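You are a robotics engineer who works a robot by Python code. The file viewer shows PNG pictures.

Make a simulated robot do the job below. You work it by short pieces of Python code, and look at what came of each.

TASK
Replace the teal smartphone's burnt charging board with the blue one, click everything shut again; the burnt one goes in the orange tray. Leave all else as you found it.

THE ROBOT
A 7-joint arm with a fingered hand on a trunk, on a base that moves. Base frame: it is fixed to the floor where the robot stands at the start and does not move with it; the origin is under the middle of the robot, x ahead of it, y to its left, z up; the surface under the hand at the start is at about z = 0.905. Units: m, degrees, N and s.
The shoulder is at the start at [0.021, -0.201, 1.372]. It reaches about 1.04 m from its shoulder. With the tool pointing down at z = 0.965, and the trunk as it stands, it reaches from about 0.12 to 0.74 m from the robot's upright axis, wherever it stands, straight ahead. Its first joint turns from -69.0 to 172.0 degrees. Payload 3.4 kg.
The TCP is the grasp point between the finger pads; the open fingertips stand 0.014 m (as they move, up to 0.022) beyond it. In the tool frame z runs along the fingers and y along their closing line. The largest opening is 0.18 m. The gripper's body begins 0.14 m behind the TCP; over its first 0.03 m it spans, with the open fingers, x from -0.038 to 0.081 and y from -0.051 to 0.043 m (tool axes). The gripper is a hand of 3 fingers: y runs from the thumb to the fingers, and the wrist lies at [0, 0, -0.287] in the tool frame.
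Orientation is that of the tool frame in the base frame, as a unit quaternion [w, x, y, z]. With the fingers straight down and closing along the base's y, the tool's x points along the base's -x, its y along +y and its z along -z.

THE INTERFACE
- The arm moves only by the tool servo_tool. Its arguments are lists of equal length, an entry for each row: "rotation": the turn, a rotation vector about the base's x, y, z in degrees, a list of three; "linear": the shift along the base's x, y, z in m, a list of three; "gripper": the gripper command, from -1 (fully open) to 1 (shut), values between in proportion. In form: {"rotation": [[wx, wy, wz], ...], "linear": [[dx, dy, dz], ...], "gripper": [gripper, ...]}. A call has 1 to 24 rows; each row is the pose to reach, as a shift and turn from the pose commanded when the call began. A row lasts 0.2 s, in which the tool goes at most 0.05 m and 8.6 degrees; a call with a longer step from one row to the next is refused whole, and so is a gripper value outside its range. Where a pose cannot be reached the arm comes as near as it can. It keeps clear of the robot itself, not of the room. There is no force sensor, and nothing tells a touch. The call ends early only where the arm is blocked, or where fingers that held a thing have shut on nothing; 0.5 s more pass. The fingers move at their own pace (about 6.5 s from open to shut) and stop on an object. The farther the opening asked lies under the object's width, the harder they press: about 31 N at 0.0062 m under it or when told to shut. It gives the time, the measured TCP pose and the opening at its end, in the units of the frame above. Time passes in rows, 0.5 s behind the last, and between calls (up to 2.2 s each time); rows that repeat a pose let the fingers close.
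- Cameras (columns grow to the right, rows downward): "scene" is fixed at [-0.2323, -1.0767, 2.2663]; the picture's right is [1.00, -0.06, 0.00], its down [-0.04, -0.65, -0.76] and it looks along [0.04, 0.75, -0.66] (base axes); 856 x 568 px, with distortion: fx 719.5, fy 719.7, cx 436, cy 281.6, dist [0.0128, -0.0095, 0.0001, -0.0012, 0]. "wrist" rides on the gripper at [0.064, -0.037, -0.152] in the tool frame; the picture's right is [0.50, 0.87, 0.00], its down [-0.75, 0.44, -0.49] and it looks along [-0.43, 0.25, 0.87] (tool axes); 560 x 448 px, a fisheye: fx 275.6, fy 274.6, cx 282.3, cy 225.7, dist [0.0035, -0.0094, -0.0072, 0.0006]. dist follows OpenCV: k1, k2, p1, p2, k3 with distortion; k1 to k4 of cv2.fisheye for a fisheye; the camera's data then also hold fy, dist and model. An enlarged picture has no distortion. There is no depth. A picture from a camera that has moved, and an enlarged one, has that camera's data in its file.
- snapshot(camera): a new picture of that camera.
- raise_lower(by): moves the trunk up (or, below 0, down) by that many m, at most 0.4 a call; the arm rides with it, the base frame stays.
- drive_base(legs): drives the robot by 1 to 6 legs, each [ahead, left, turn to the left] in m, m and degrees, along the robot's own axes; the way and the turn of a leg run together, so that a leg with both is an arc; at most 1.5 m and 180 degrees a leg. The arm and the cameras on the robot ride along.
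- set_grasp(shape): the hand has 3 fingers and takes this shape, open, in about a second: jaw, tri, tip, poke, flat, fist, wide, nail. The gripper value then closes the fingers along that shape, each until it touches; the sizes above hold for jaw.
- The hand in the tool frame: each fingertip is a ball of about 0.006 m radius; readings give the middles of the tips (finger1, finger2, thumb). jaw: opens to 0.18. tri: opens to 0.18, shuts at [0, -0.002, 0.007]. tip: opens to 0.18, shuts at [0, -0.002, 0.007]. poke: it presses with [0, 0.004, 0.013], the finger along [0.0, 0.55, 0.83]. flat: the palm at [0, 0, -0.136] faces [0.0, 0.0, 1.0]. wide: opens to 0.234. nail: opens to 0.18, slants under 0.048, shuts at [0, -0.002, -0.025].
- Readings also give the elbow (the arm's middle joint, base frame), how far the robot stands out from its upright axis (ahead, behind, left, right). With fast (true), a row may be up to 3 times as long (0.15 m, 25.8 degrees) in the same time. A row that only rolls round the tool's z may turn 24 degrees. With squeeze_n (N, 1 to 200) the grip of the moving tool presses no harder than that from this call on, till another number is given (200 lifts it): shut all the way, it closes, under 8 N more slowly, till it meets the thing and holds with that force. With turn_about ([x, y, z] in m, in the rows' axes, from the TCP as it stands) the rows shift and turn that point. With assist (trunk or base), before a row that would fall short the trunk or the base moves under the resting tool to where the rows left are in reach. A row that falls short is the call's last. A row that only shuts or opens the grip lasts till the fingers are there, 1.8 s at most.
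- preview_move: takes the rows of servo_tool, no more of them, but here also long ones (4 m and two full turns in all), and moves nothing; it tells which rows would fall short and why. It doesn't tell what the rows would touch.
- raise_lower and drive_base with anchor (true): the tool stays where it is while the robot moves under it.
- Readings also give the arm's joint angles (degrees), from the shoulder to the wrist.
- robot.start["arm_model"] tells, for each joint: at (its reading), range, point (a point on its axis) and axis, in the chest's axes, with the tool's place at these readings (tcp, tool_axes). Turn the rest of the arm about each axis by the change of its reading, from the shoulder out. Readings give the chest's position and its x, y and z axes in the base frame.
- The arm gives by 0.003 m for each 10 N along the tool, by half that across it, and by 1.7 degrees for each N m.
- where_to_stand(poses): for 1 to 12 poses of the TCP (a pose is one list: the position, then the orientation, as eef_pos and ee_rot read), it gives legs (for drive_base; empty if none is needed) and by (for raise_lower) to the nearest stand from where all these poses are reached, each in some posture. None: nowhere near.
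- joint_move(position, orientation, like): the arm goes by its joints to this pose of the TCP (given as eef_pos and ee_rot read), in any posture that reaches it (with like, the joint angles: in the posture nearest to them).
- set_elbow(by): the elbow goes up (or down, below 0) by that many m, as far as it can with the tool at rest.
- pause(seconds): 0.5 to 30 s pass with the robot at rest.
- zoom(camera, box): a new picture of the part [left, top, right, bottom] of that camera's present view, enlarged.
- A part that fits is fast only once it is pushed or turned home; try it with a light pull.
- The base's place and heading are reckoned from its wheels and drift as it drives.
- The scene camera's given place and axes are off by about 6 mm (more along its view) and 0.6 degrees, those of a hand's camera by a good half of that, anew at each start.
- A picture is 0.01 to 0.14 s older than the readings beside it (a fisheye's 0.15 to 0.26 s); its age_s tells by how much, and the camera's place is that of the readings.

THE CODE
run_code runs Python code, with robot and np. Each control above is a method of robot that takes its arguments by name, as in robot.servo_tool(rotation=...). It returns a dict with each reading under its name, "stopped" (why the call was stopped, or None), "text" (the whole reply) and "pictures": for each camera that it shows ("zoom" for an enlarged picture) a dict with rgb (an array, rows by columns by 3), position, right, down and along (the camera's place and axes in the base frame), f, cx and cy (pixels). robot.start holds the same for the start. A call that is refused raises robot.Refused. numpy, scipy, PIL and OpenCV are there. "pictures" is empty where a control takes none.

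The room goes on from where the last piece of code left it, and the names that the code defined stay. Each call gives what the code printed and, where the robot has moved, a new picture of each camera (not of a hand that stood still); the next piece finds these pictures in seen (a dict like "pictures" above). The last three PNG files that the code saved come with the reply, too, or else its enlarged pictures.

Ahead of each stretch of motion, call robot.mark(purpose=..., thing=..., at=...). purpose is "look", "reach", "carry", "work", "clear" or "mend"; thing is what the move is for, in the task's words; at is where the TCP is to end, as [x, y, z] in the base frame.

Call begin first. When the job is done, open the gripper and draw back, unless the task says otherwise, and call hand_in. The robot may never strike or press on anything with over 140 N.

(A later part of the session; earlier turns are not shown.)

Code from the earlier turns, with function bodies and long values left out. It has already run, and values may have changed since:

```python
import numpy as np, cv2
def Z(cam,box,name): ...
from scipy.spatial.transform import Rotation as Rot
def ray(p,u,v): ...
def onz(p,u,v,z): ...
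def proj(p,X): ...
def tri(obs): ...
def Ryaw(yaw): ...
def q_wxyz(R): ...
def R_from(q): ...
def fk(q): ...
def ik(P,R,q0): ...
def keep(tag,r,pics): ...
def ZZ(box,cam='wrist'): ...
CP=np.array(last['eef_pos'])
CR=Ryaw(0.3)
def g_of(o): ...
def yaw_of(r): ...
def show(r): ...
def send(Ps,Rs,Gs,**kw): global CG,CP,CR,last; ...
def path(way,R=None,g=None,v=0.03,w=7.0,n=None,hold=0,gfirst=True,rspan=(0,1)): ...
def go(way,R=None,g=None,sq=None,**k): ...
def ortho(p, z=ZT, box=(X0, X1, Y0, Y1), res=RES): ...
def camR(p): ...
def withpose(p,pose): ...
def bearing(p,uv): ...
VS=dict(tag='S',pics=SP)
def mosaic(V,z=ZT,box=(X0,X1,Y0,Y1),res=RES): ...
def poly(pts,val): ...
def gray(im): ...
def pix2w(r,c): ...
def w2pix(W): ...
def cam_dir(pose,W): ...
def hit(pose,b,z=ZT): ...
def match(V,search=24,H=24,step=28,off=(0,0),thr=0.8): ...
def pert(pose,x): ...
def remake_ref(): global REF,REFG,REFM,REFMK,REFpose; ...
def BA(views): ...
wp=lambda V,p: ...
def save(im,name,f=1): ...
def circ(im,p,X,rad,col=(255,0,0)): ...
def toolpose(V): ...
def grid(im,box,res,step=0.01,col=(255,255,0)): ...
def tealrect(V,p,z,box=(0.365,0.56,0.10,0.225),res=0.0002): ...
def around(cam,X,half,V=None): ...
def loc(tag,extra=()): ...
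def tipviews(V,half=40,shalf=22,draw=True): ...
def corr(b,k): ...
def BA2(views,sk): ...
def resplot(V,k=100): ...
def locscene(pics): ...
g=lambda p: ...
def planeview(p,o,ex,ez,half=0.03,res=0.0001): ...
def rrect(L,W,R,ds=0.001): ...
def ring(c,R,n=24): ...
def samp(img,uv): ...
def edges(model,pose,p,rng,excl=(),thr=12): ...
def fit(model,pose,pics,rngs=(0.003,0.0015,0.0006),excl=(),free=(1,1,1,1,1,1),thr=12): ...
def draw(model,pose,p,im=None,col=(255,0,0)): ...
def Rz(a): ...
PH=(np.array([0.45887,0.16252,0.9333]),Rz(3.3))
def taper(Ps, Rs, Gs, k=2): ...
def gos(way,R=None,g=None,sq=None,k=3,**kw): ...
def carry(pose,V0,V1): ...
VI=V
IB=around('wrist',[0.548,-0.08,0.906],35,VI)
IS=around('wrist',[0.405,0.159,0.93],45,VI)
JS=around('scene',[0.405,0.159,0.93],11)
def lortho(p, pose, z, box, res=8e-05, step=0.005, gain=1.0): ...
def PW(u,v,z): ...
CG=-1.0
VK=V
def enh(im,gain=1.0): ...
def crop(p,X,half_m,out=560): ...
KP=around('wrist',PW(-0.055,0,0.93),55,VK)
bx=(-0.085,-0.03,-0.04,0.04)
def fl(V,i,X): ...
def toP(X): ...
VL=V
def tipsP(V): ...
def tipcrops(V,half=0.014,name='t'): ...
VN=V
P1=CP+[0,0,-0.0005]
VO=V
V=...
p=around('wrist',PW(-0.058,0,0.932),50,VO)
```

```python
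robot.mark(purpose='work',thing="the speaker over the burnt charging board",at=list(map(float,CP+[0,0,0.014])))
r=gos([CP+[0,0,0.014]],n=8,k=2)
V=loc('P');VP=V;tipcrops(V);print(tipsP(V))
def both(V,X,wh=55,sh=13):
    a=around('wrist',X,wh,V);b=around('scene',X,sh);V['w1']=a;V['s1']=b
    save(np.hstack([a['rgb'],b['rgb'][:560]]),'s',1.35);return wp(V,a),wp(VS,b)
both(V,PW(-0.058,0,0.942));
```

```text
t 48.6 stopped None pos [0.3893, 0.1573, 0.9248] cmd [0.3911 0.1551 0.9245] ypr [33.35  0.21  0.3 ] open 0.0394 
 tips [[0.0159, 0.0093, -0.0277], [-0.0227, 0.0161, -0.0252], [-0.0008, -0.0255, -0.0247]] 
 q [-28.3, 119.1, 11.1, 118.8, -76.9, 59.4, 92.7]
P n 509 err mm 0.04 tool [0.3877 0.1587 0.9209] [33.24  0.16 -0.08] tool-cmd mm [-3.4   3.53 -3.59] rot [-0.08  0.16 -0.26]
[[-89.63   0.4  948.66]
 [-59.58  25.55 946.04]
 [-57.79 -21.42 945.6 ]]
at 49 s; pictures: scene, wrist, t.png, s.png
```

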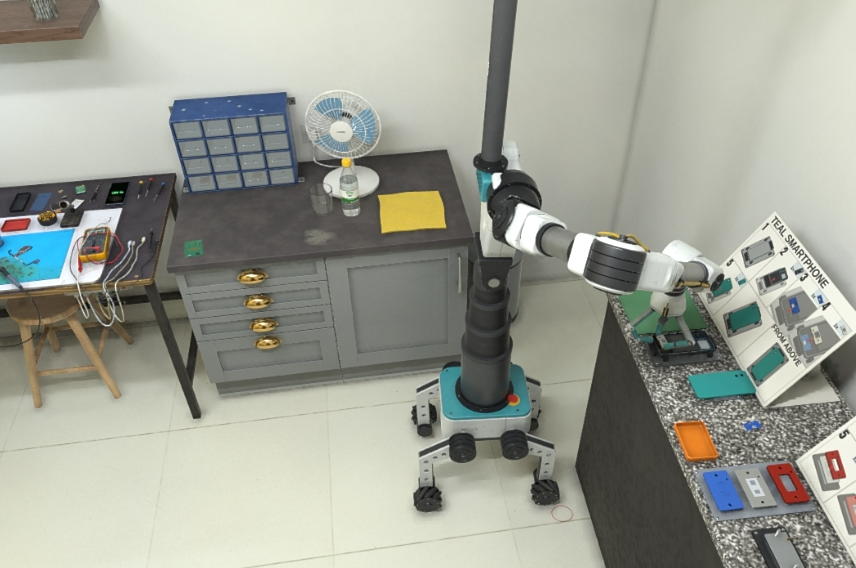

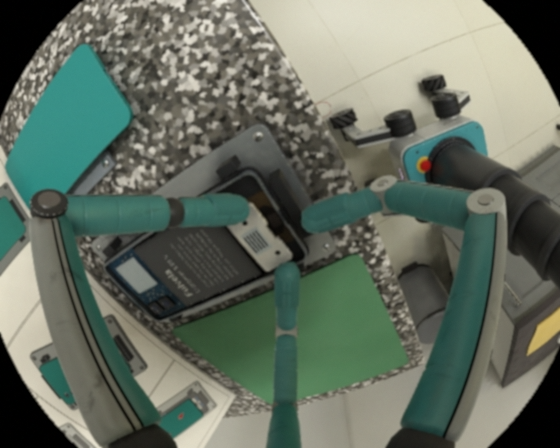

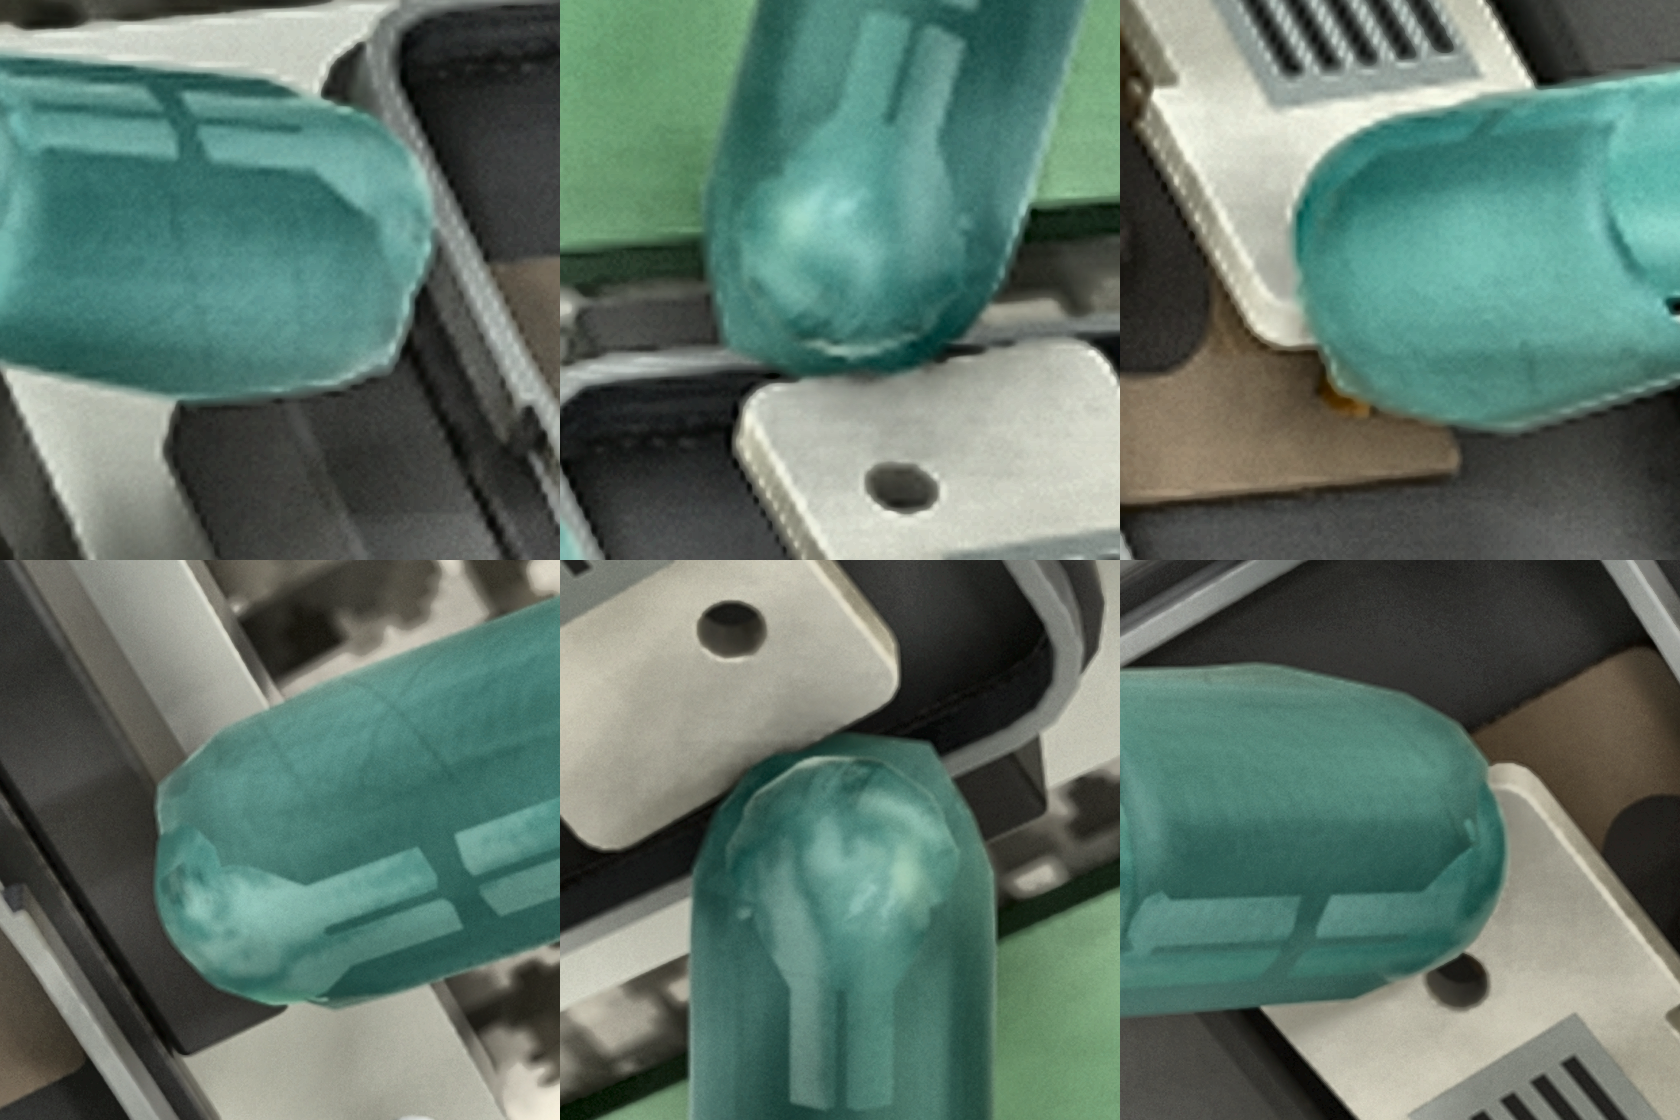

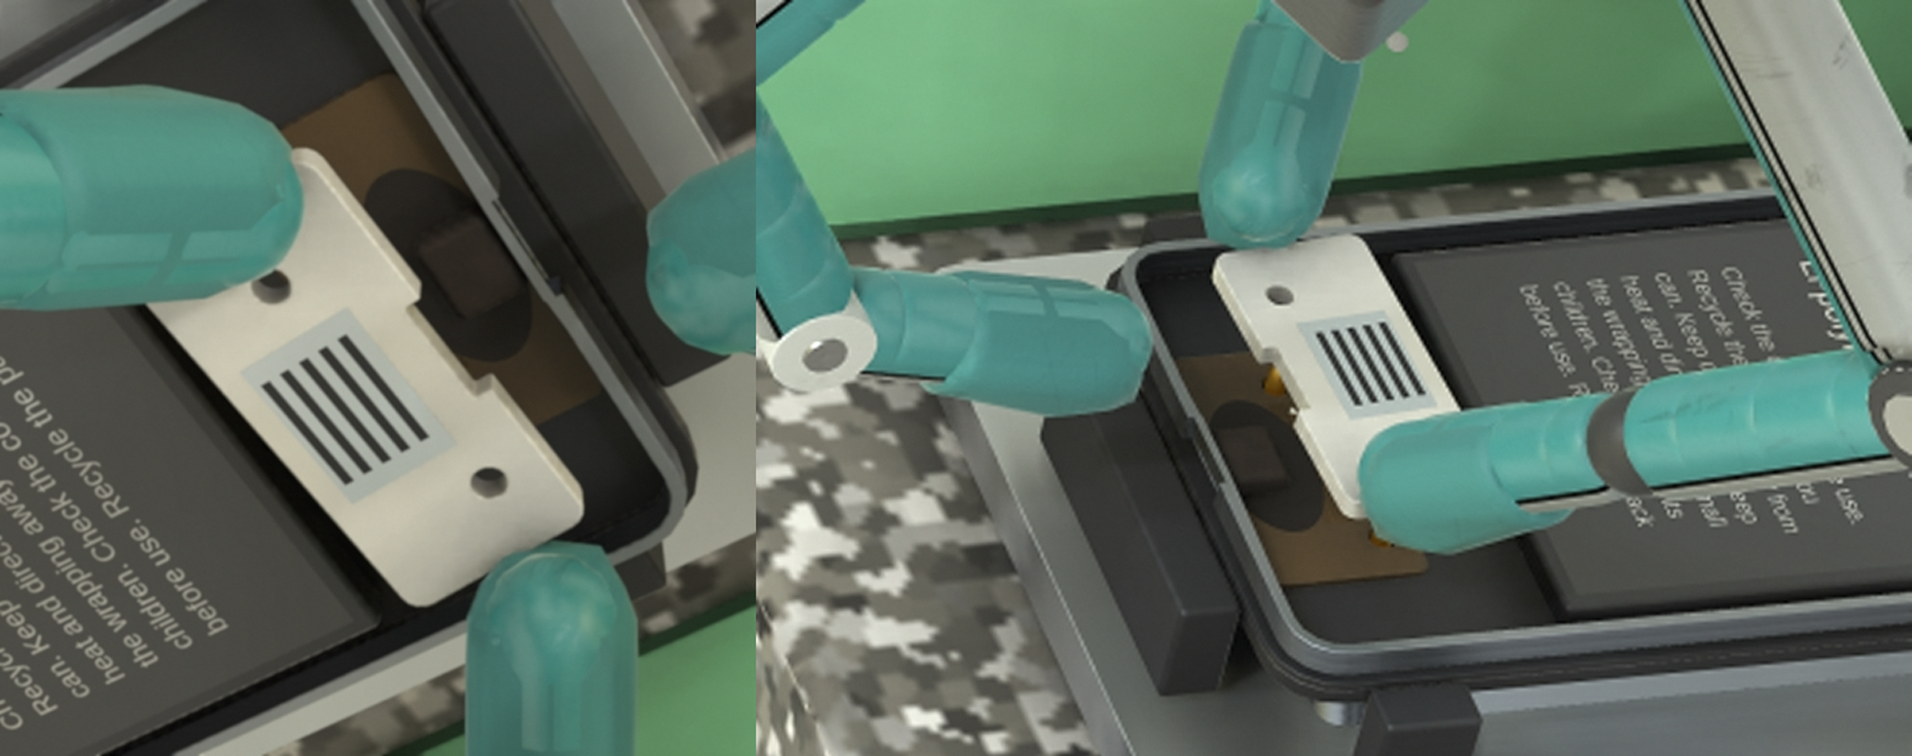

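```python
def seg(a,b,n,ds=0.0007):
    a=np.array(a,float);b=np.array(b,float);k=max(2,int(np.linalg.norm(b-a)/ds))
    t=(np.arange(k)+.5)/k;return a+(b-a)*t[:,None],np.tile(np.array(n,float),(k,1))
def mk_model(parts):
    return (np.vstack([p[0] for p,h in parts]),np.vstack([p[1] for p,h in parts]),np.concatenate([np.full(len(p[0]),h) for p,h in parts]))
P,N=rrect(0.019,0.042,0.0025,0.0007);m=~((P[:,0]<0)&(np.abs(P[:,1])<0.0065))
parts=[((P[m],N[m]),0.0026),(ring([-0.004,0.013,0],0.0016),0),(ring([0,-0.013,0],0.0016),0)]
SPK0=mk_model(parts)
for x in (-0.002,0,0.002,0.004,0.006):
    for s in (1,-1): parts.append((seg([x+s*0.0004,-0.0055,0],[x+s*0.0004,0.0055,0],[s,0,0],0.0015),0))
SPK=mk_model(parts)
SPK_HOME=(PW(-0.054,0,0.9322),PH[1])
def fitspk(pose,pics,ex=(),r0=(0.002,0.001,0.0005)):
    pose=fit(SPK0,pose,pics,rngs=r0,excl=ex);return fit(SPK,pose,pics,rngs=(0.00035,0.00025),excl=ex)
def fex(V,rad=0.0085):
    tp=V['tool'];out=[]
    for t in V['tips']:
        e=np.array([t[0],t[1],0]);e/=np.linalg.norm(e)
        out.append((tp[0]+tp[1].apply(t+e*0.001+[0,0,-0.0015]),tp[0]+tp[1].apply(t+e*0.04+[0,0,-0.016]),rad))
    return out
h=fitspk(SPK_HOME,[wp(VK,KP),wp(VS,JS),wp(VI,IS)]);print(toP(h[0]))
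h2=fitspk(SPK_HOME,[wp(VK,KP)]);print(toP(h2[0]))
sp=fitspk((PW(-0.056,0.0005,0.9435),Rot.from_euler('ZYX',[6,5,0],degrees=True)),[wp(VP,VP['w1']),wp(VS,VP['s1'])],fex(VP));print(toP(sp[0]))
save(np.hstack([draw(SPK,sp,wp(VP,VP['w1'])),draw(SPK,sp,wp(VS,VP['s1']))[:560]]),'s',1.35)
```

```text
fit [405.   159.35 932.13] [ 3.39 -0.29  0.27] n 516 med px 0.28
fit [404.96 159.3  932.22] [ 3.39 -0.6   0.22] n 731 med px 0.29
[[-54.01  -0.11 932.22]]
fit [406.63 161.43 927.55] [4.08 1.25 2.3 ] n 175 med px 0.17
fit [406.64 161.45 927.49] [4.1  1.36 2.33] n 174 med px 0.18
[[-52.2    1.94 927.49]]
fit [402.84 159.02 944.81] [ 6.7  -1.13  0.36] n 249 med px 0.28
fit [402.76 158.81 945.07] [ 6.76 -0.97  0.49] n 385 med px 0.33
[[-56.23  -0.47 945.07]]
at 49 s; pictures: s.png
```

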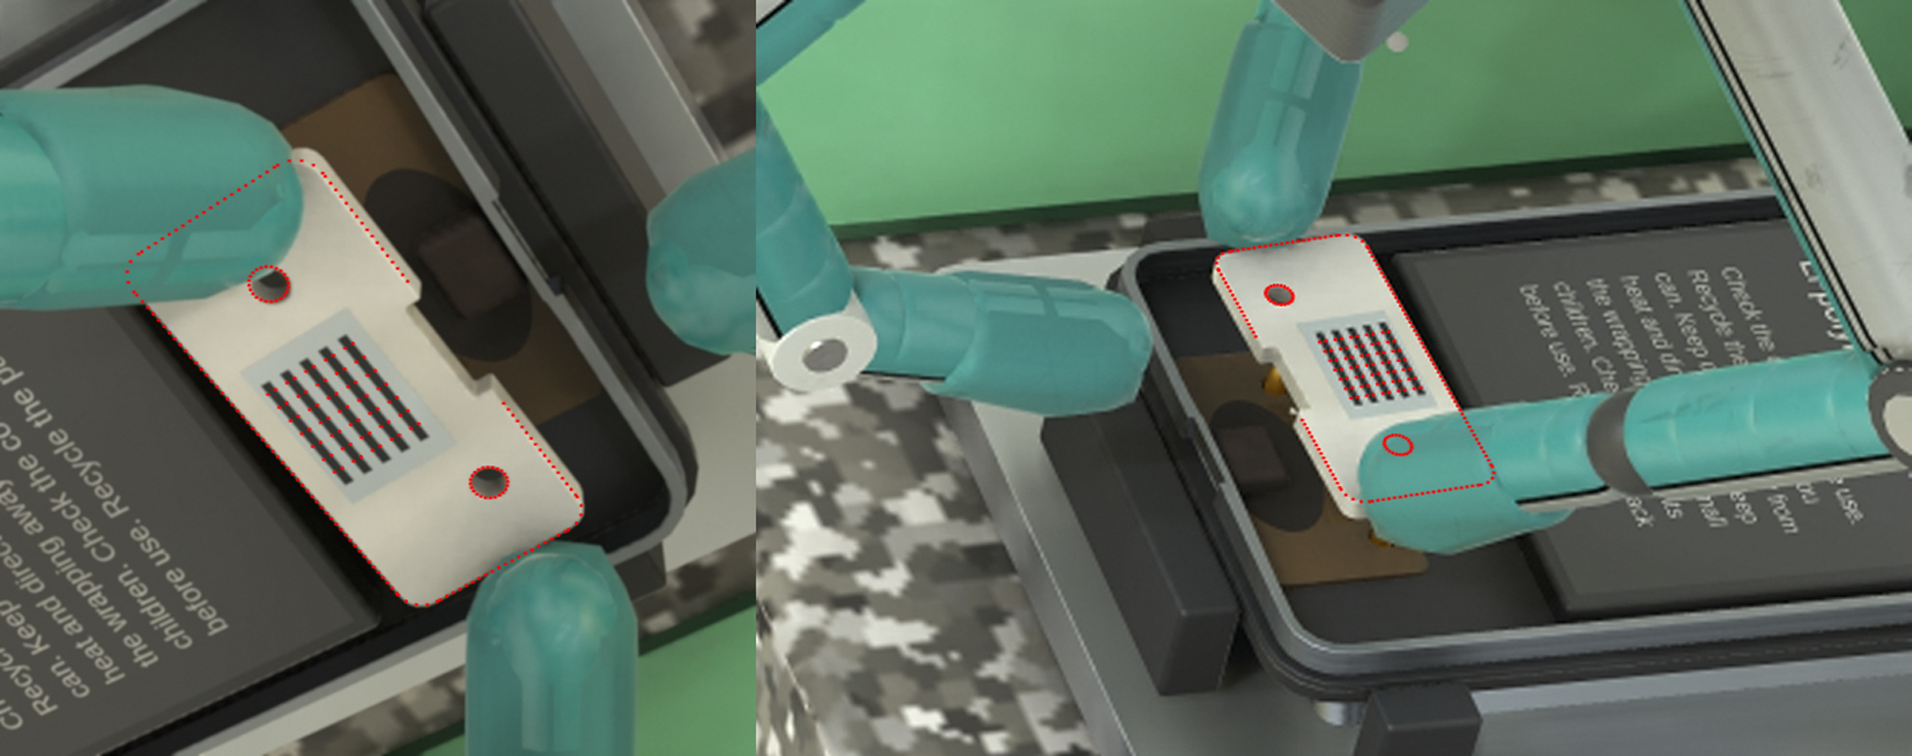

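```python
tgt=np.array([0.395,0.292,0.8890])
robot.mark(purpose='carry',thing="the speaker, onto the green mat",at=list(map(float,tgt)))
Ps,Rs,Gs=path([CP+[0,0.012,0.005],[0.395,0.275,0.929],tgt+[0,0,0.022],tgt+[0,0,0.003]],v=0.022)
Ps+=[tgt+[0,0,0.0012],tgt+[0,0,0.0002],tgt+[0,0,0.00002],tgt];Rs+=[CR]*4;Gs+=[CG]*4
r=send(Ps,Rs,Gs)
V=loc('Q');VQ=V;print(tipsP(V))
g0=carry(sp,VP,V);pics=both(V,g0[0]);sp2=fitspk(g0,pics,fex(V))
tipcrops(V)
```

```text
t 51.9 stopped None pos [0.3935, 0.295, 0.8916] cmd [0.395 0.292 0.889] ypr [33.35 -0.19  0.18] open 0.0406 
 tips [[0.0159, 0.0093, -0.0277], [-0.0234, 0.0159, -0.025], [0.0002, -0.0272, -0.026]] 
 q [-48.2, 139.5, 28.2, 121.1, -77.6, 48.4, 116.5]
Q n 46 err mm 0.053 tool [0.3925 0.2958 0.888 ] [33.26 -0.14 -0.16] tool-cmd mm [-2.55  3.76 -0.96] rot [-0.16 -0.14 -0.24]
[[-77.12 137.04 915.69]
 [-46.37 162.38 912.99]
 [-45.29 113.26 914.14]]
fit [408.79 296.41 911.42] [ 4.78 -0.1  -0.29] n 259 med px 0.17
fit [408.73 296.29 911.64] [ 4.7   0.13 -0.46] n 397 med px 0.21
at 52 s; pictures: scene, wrist, s.png, t.png
```

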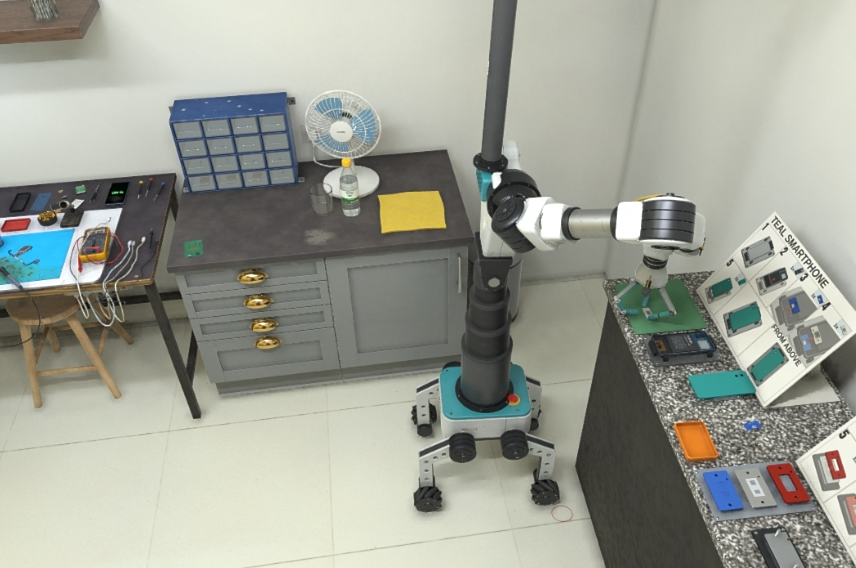

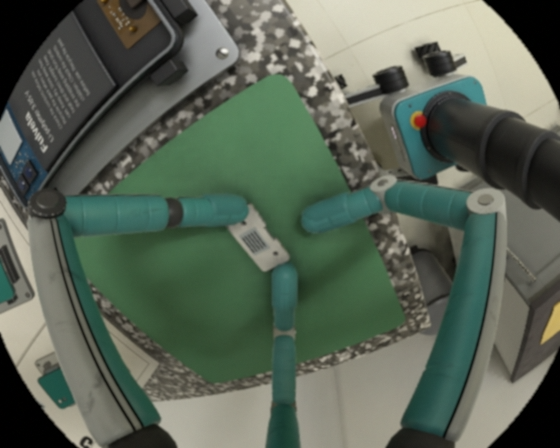

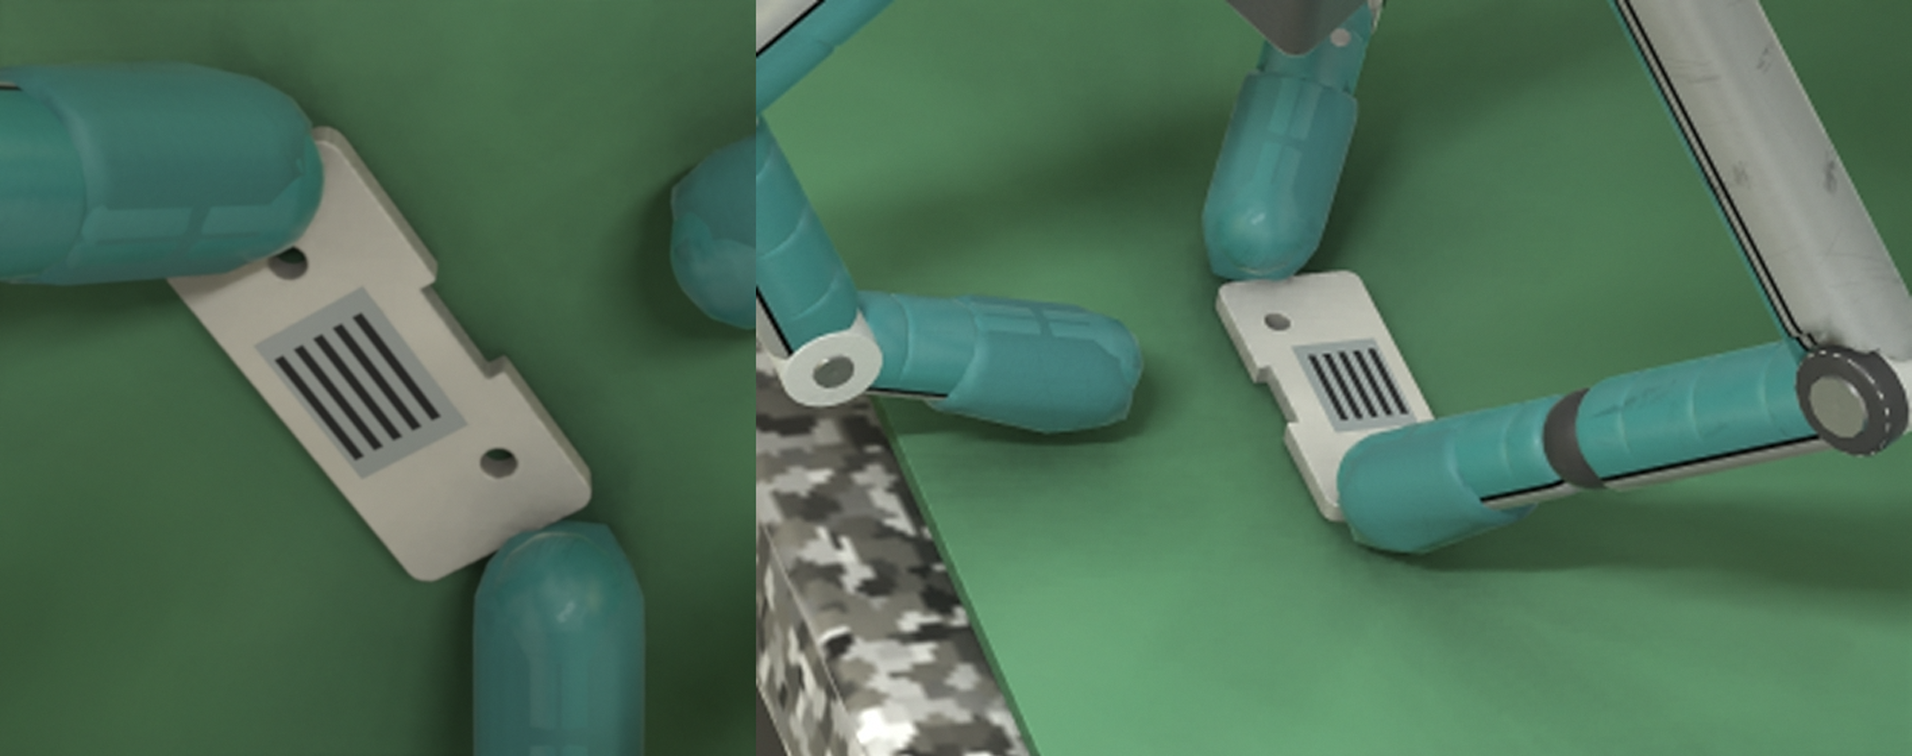

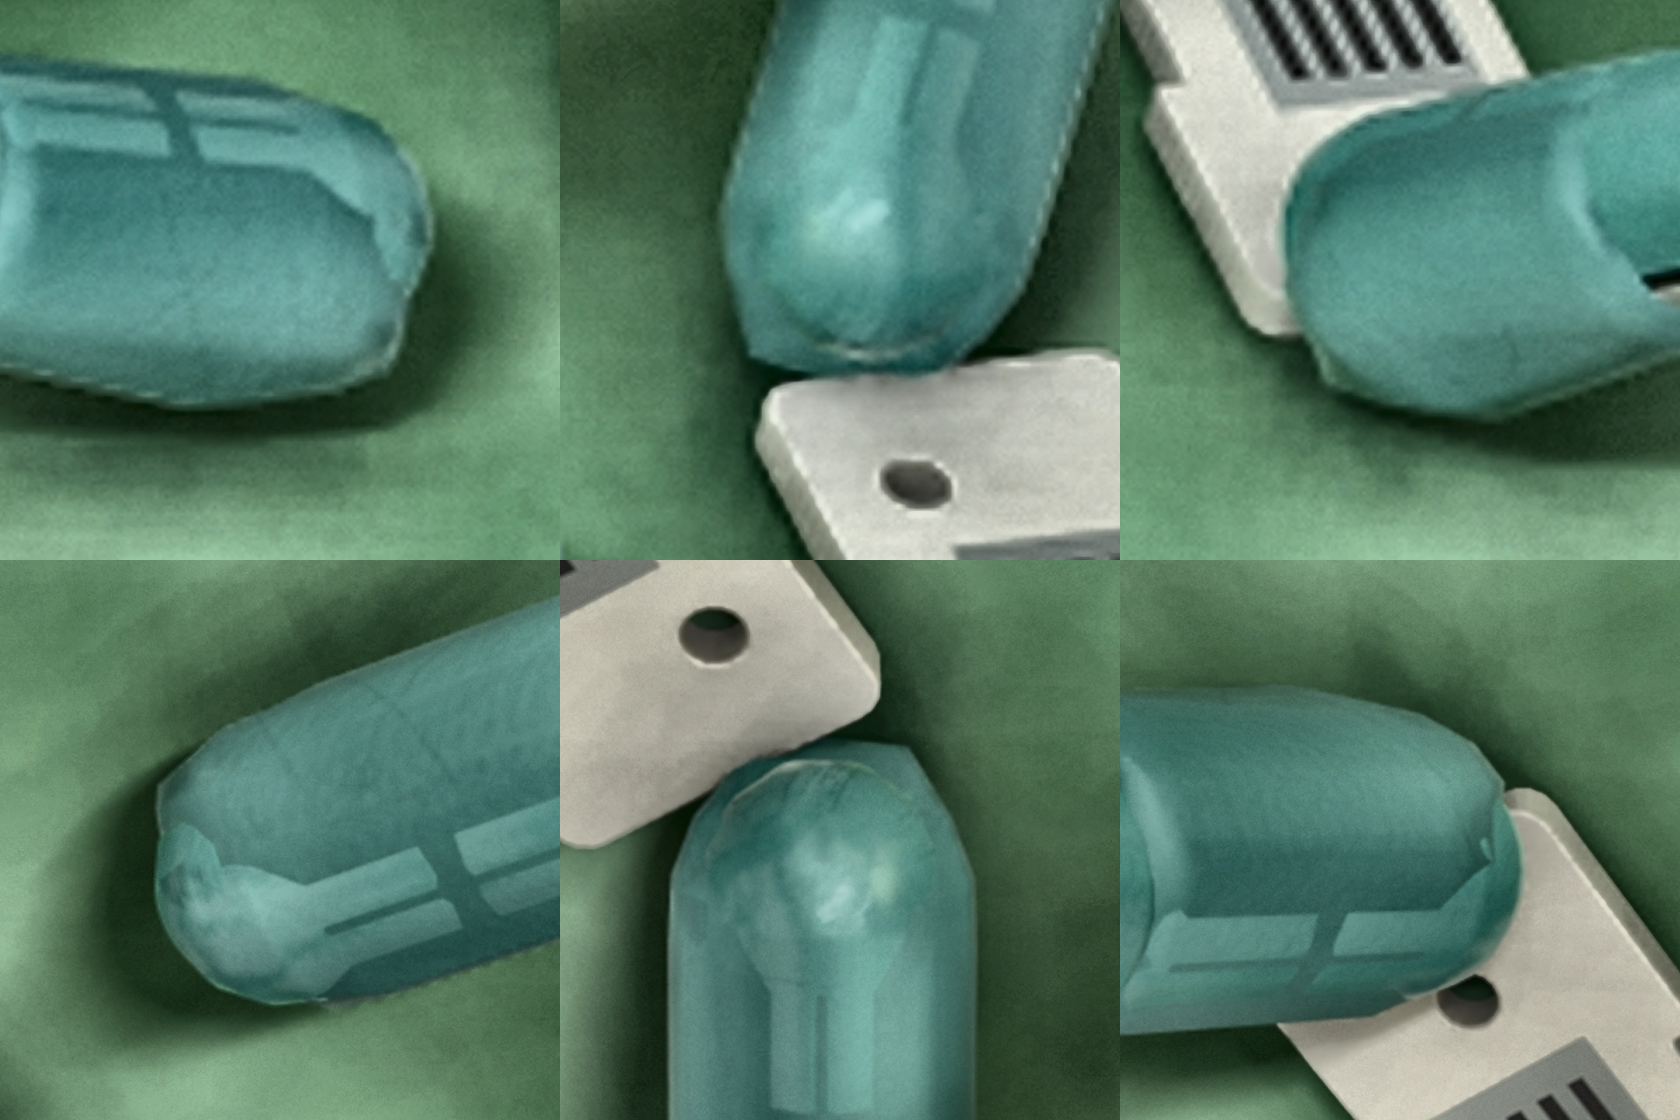

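```python
QS=around('scene',[0.402,0.159,0.93],10);QW=ZZ([90,0,180,70])
save(QS['rgb'],'s',2)
bx=(-0.08,-0.033,-0.037,0.037)
save(np.hstack([lortho(wp(VQ,QW),PH,0.9285,bx,gain=1.4),lortho(wp(VS,QS),PH,0.9285,bx,gain=1.3)]),'o')
BS=around('scene',[0.548,-0.08,0.906],10)
I0=(np.array([0,0,0.]),Rz(0));bb=(0.52,0.575,-0.11,-0.06)
save(np.hstack([lortho(wp(VI,IB),I0,0.906,bb),lortho(wp(VS,BS),I0,0.906,bb)]),'t')
```

```text
at 52 s; pictures: s.png, o.png, t.png
```

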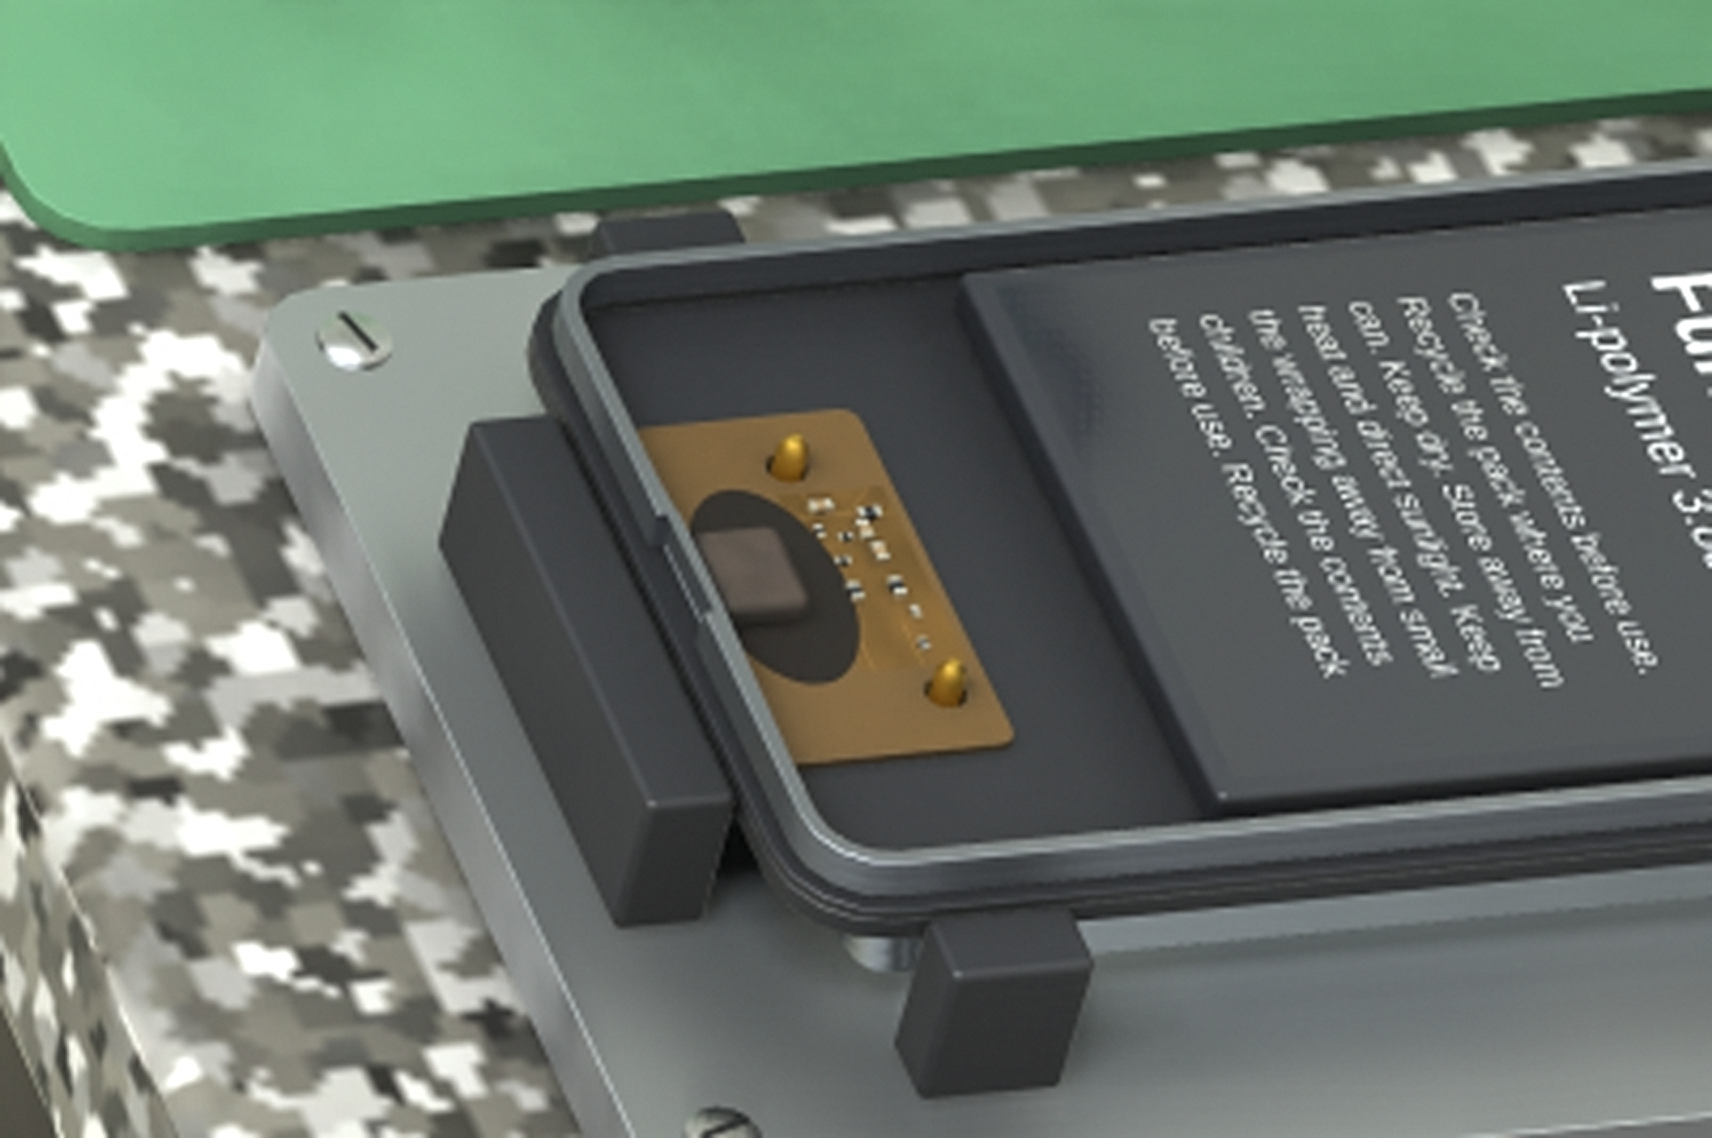

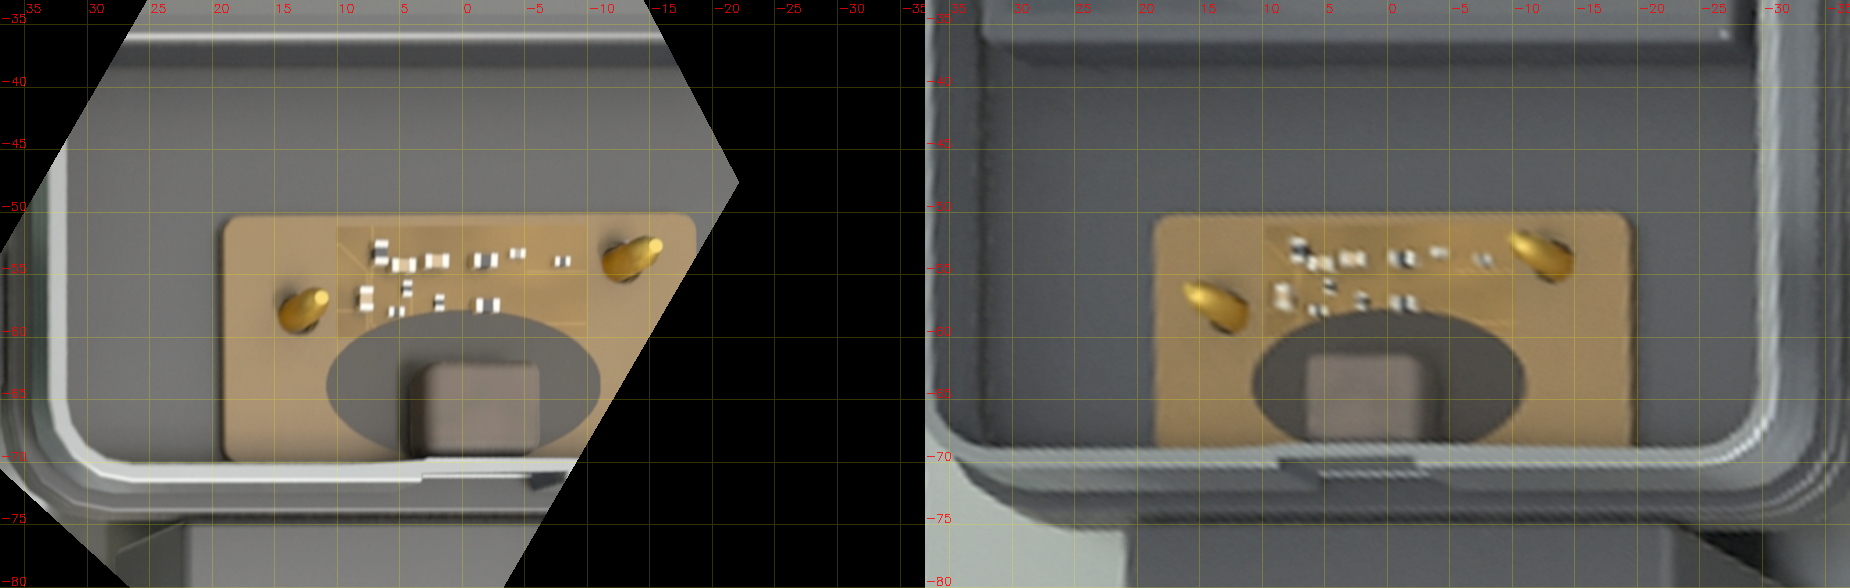

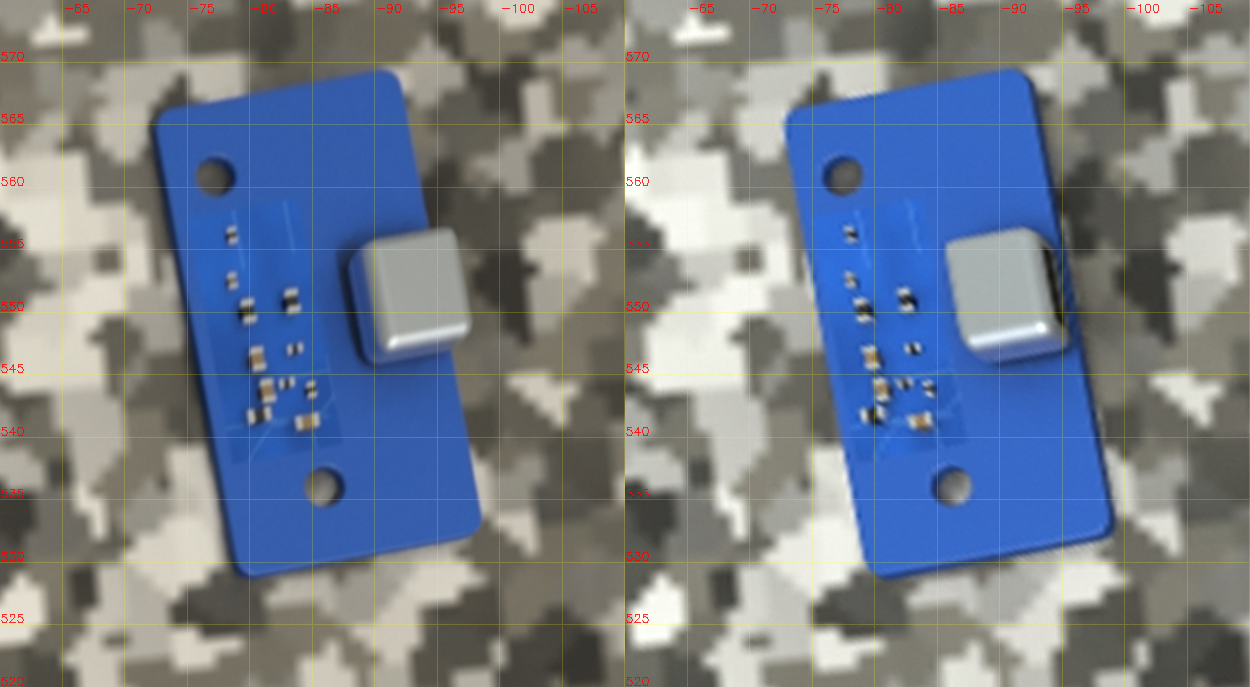

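```python
robot.mark(purpose='clear',thing="the speaker",at=list(map(float,CP+[0,0,0.03])))
P1=CP+[0,0,0.0018]
r=send([P1,P1],[CR]*2,[g_of(0.048)]*2)
tgt=PW(-0.0732,0.001,0.9135)+[0.0032,-0.0033,0.0034]
robot.mark(purpose='reach',thing="the burnt charging board",at=list(map(float,tgt)))
Ps,Rs,Gs=taper(*path([CP+[0,0,0.028],[CP[0]-0.001,CP[1]-0.025,0.931],tgt+[0.001,0.015,0.016],tgt],v=0.025),k=3)
Gs=[CG if i<5 else g_of(0.045) for i in range(len(Ps))]
r=send(Ps,Rs,Gs)
V=loc('R');VR=V;print(tipsP(V));tipcrops(V);both(V,PW(-0.06,0,0.93));
```

```text
t 53.0 stopped None pos [0.393, 0.2941, 0.8916] cmd [0.395  0.292  0.8908] ypr [33.35 -0.08  0.14] open 0.0472 
 tips [[0.0186, 0.0102, -0.0282], [-0.0253, 0.0157, -0.0215], [-0.0002, -0.0297, -0.0218]] 
 q [-48.1, 139.4, 28.3, 121.1, -77.3, 48.6, 116.2]
t 55.9 stopped None pos [0.386, 0.1579, 0.917] cmd [0.3889 0.156  0.9169] ypr [33.35  0.14  0.08] open 0.0443 
 tips [[0.0244, 0.0148, -0.0239], [-0.0247, 0.0139, -0.0248], [0.0008, -0.0287, -0.025]] 
 q [-31.4, 116.4, 14.6, 118.9, -79.8, 61.3, 94.2]
R n 469 err mm 0.034 tool [0.3858 0.1598 0.9131] [33.23  0.17 -0.05] tool-cmd mm [-3.14  3.8  -3.85] rot [-0.05  0.17 -0.27]
[[-101.56    2.17  937.04]
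 [ -58.56   25.89  937.79]
 [ -59.4   -23.76  938.03]]
at 56 s; pictures: scene, wrist, t.png, s.png
```

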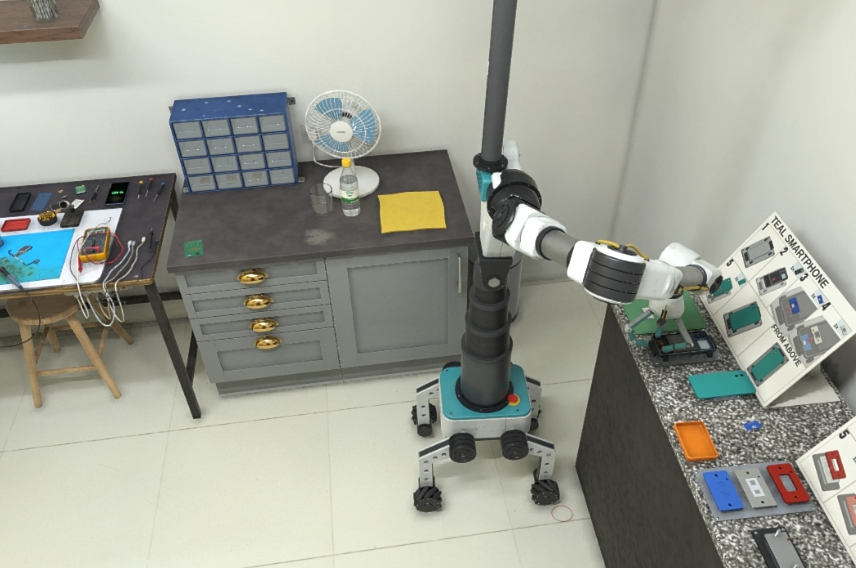

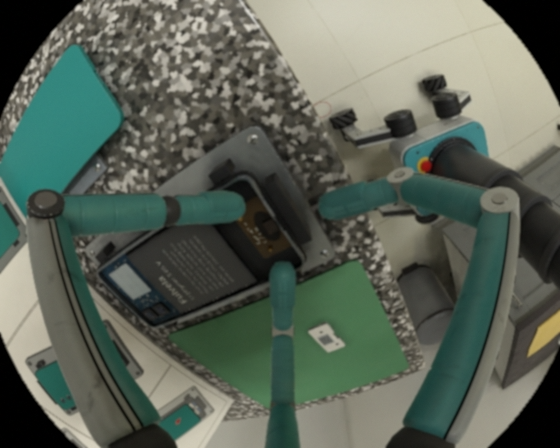

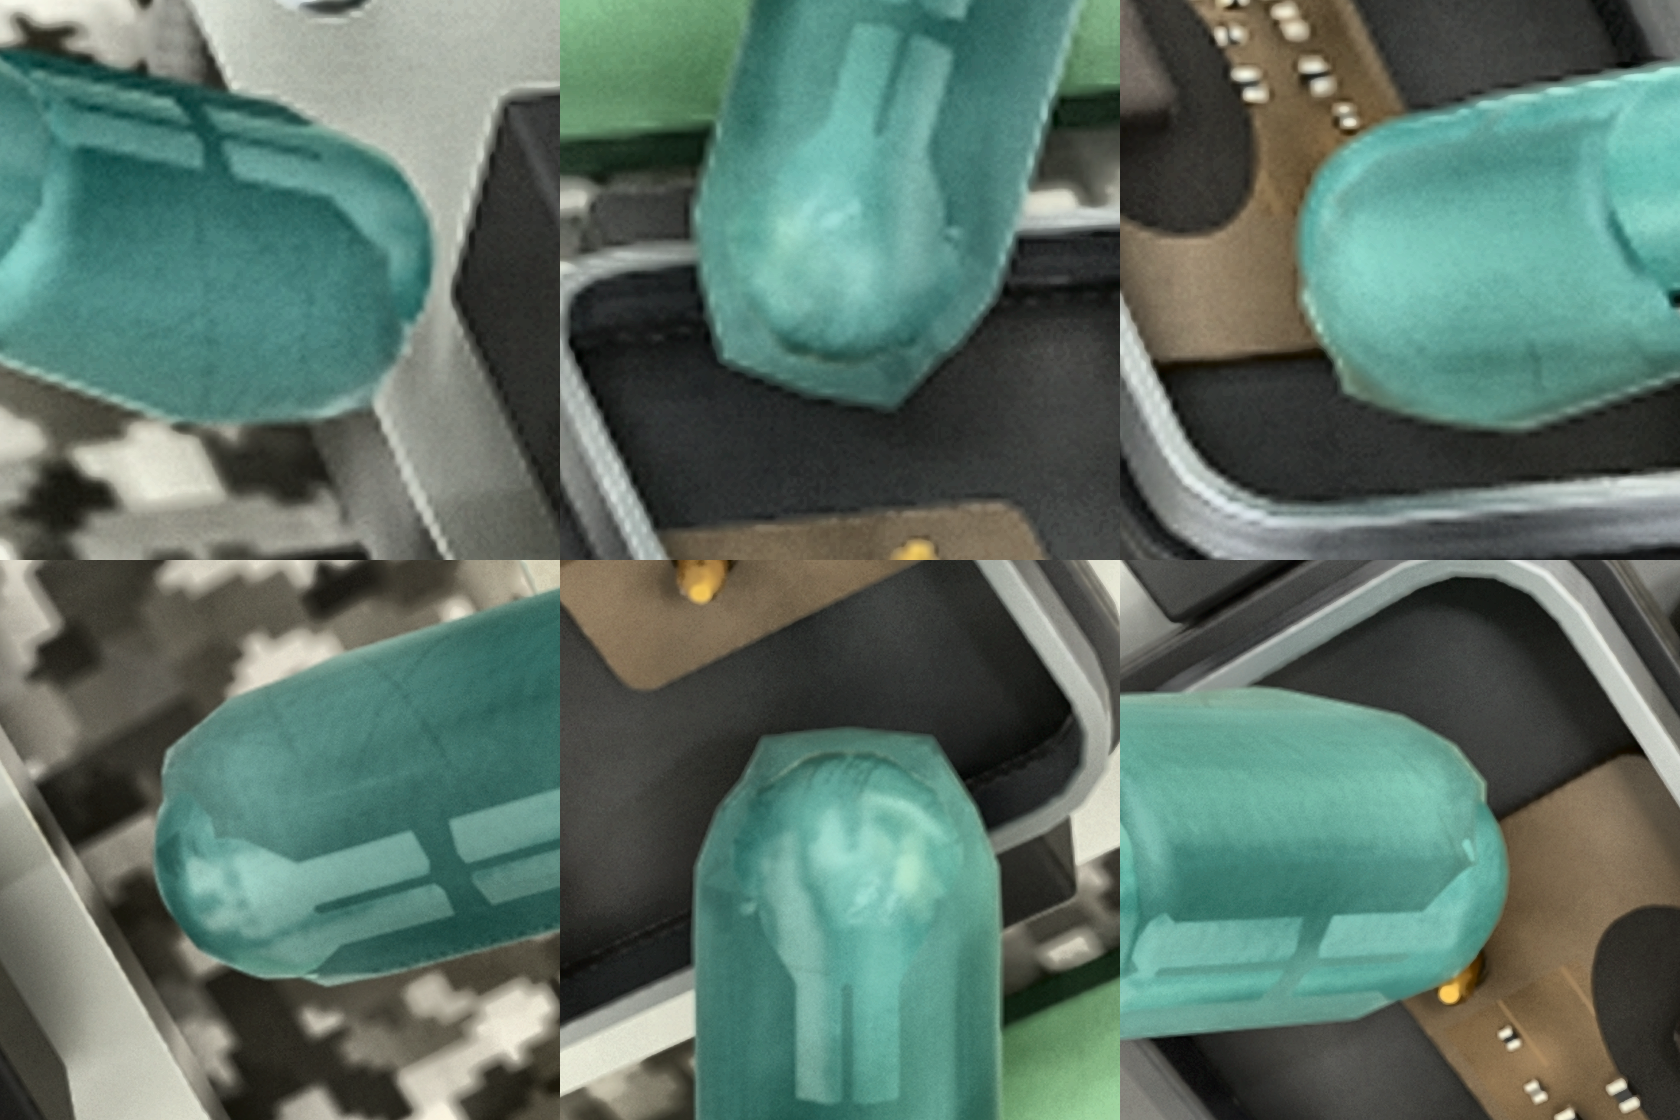

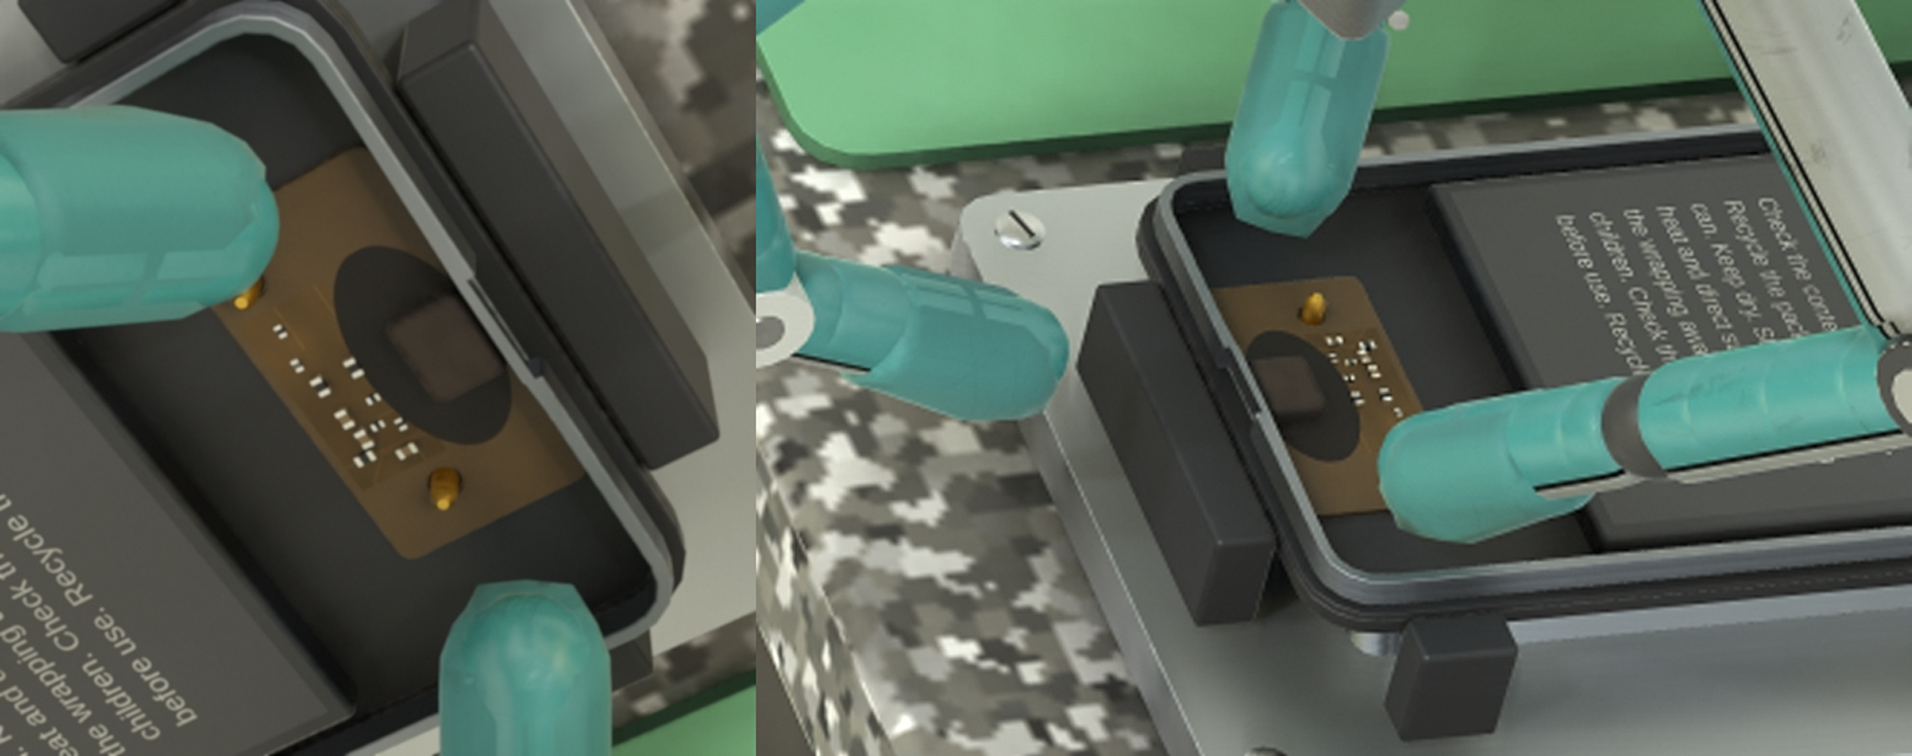

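```python
spm=fitspk(sp2,[wp(VR,around('wrist',sp2[0],25,VR)),wp(VS,around('scene',sp2[0],10))],r0=(0.003,0.002,0.001,0.0005))
r=gos([[CP[0],CP[1]-0.0005,0.9096]],n=4,k=2)
V=loc('S');VS_=V;print(tipsP(V));tipcrops(V)
```

```text
fit [407.47 295.37 913.81] [ 3.46 -1.36 -3.8 ] n 261 med px 0.35
fit [408.02 296.42 912.93] [ 3.63  0.18 -3.58] n 299 med px 0.42
t 57.3 stopped None pos [0.3881, 0.1594, 0.9115] cmd [0.3889 0.1555 0.9096] ypr [33.24 -0.08  0.14] open 0.0446 
 tips [[0.0244, 0.0148, -0.0239], [-0.0236, 0.014, -0.0251], [0.0008, -0.0287, -0.025]] 
 q [-32.6, 115.7, 15.5, 118.7, -80.7, 61.2, 94.3]
S n 442 err mm 0.034 tool [0.3862 0.1593 0.9083] [33.28  0.01  0.05] tool-cmd mm [-2.77  3.75 -1.28] rot [ 0.05  0.01 -0.22]
[[-101.3     1.53  932.22]
 [ -59.33   24.82  933.43]
 [ -59.12  -24.36  933.29]]
at 57 s; pictures: scene, wrist, t.png
```

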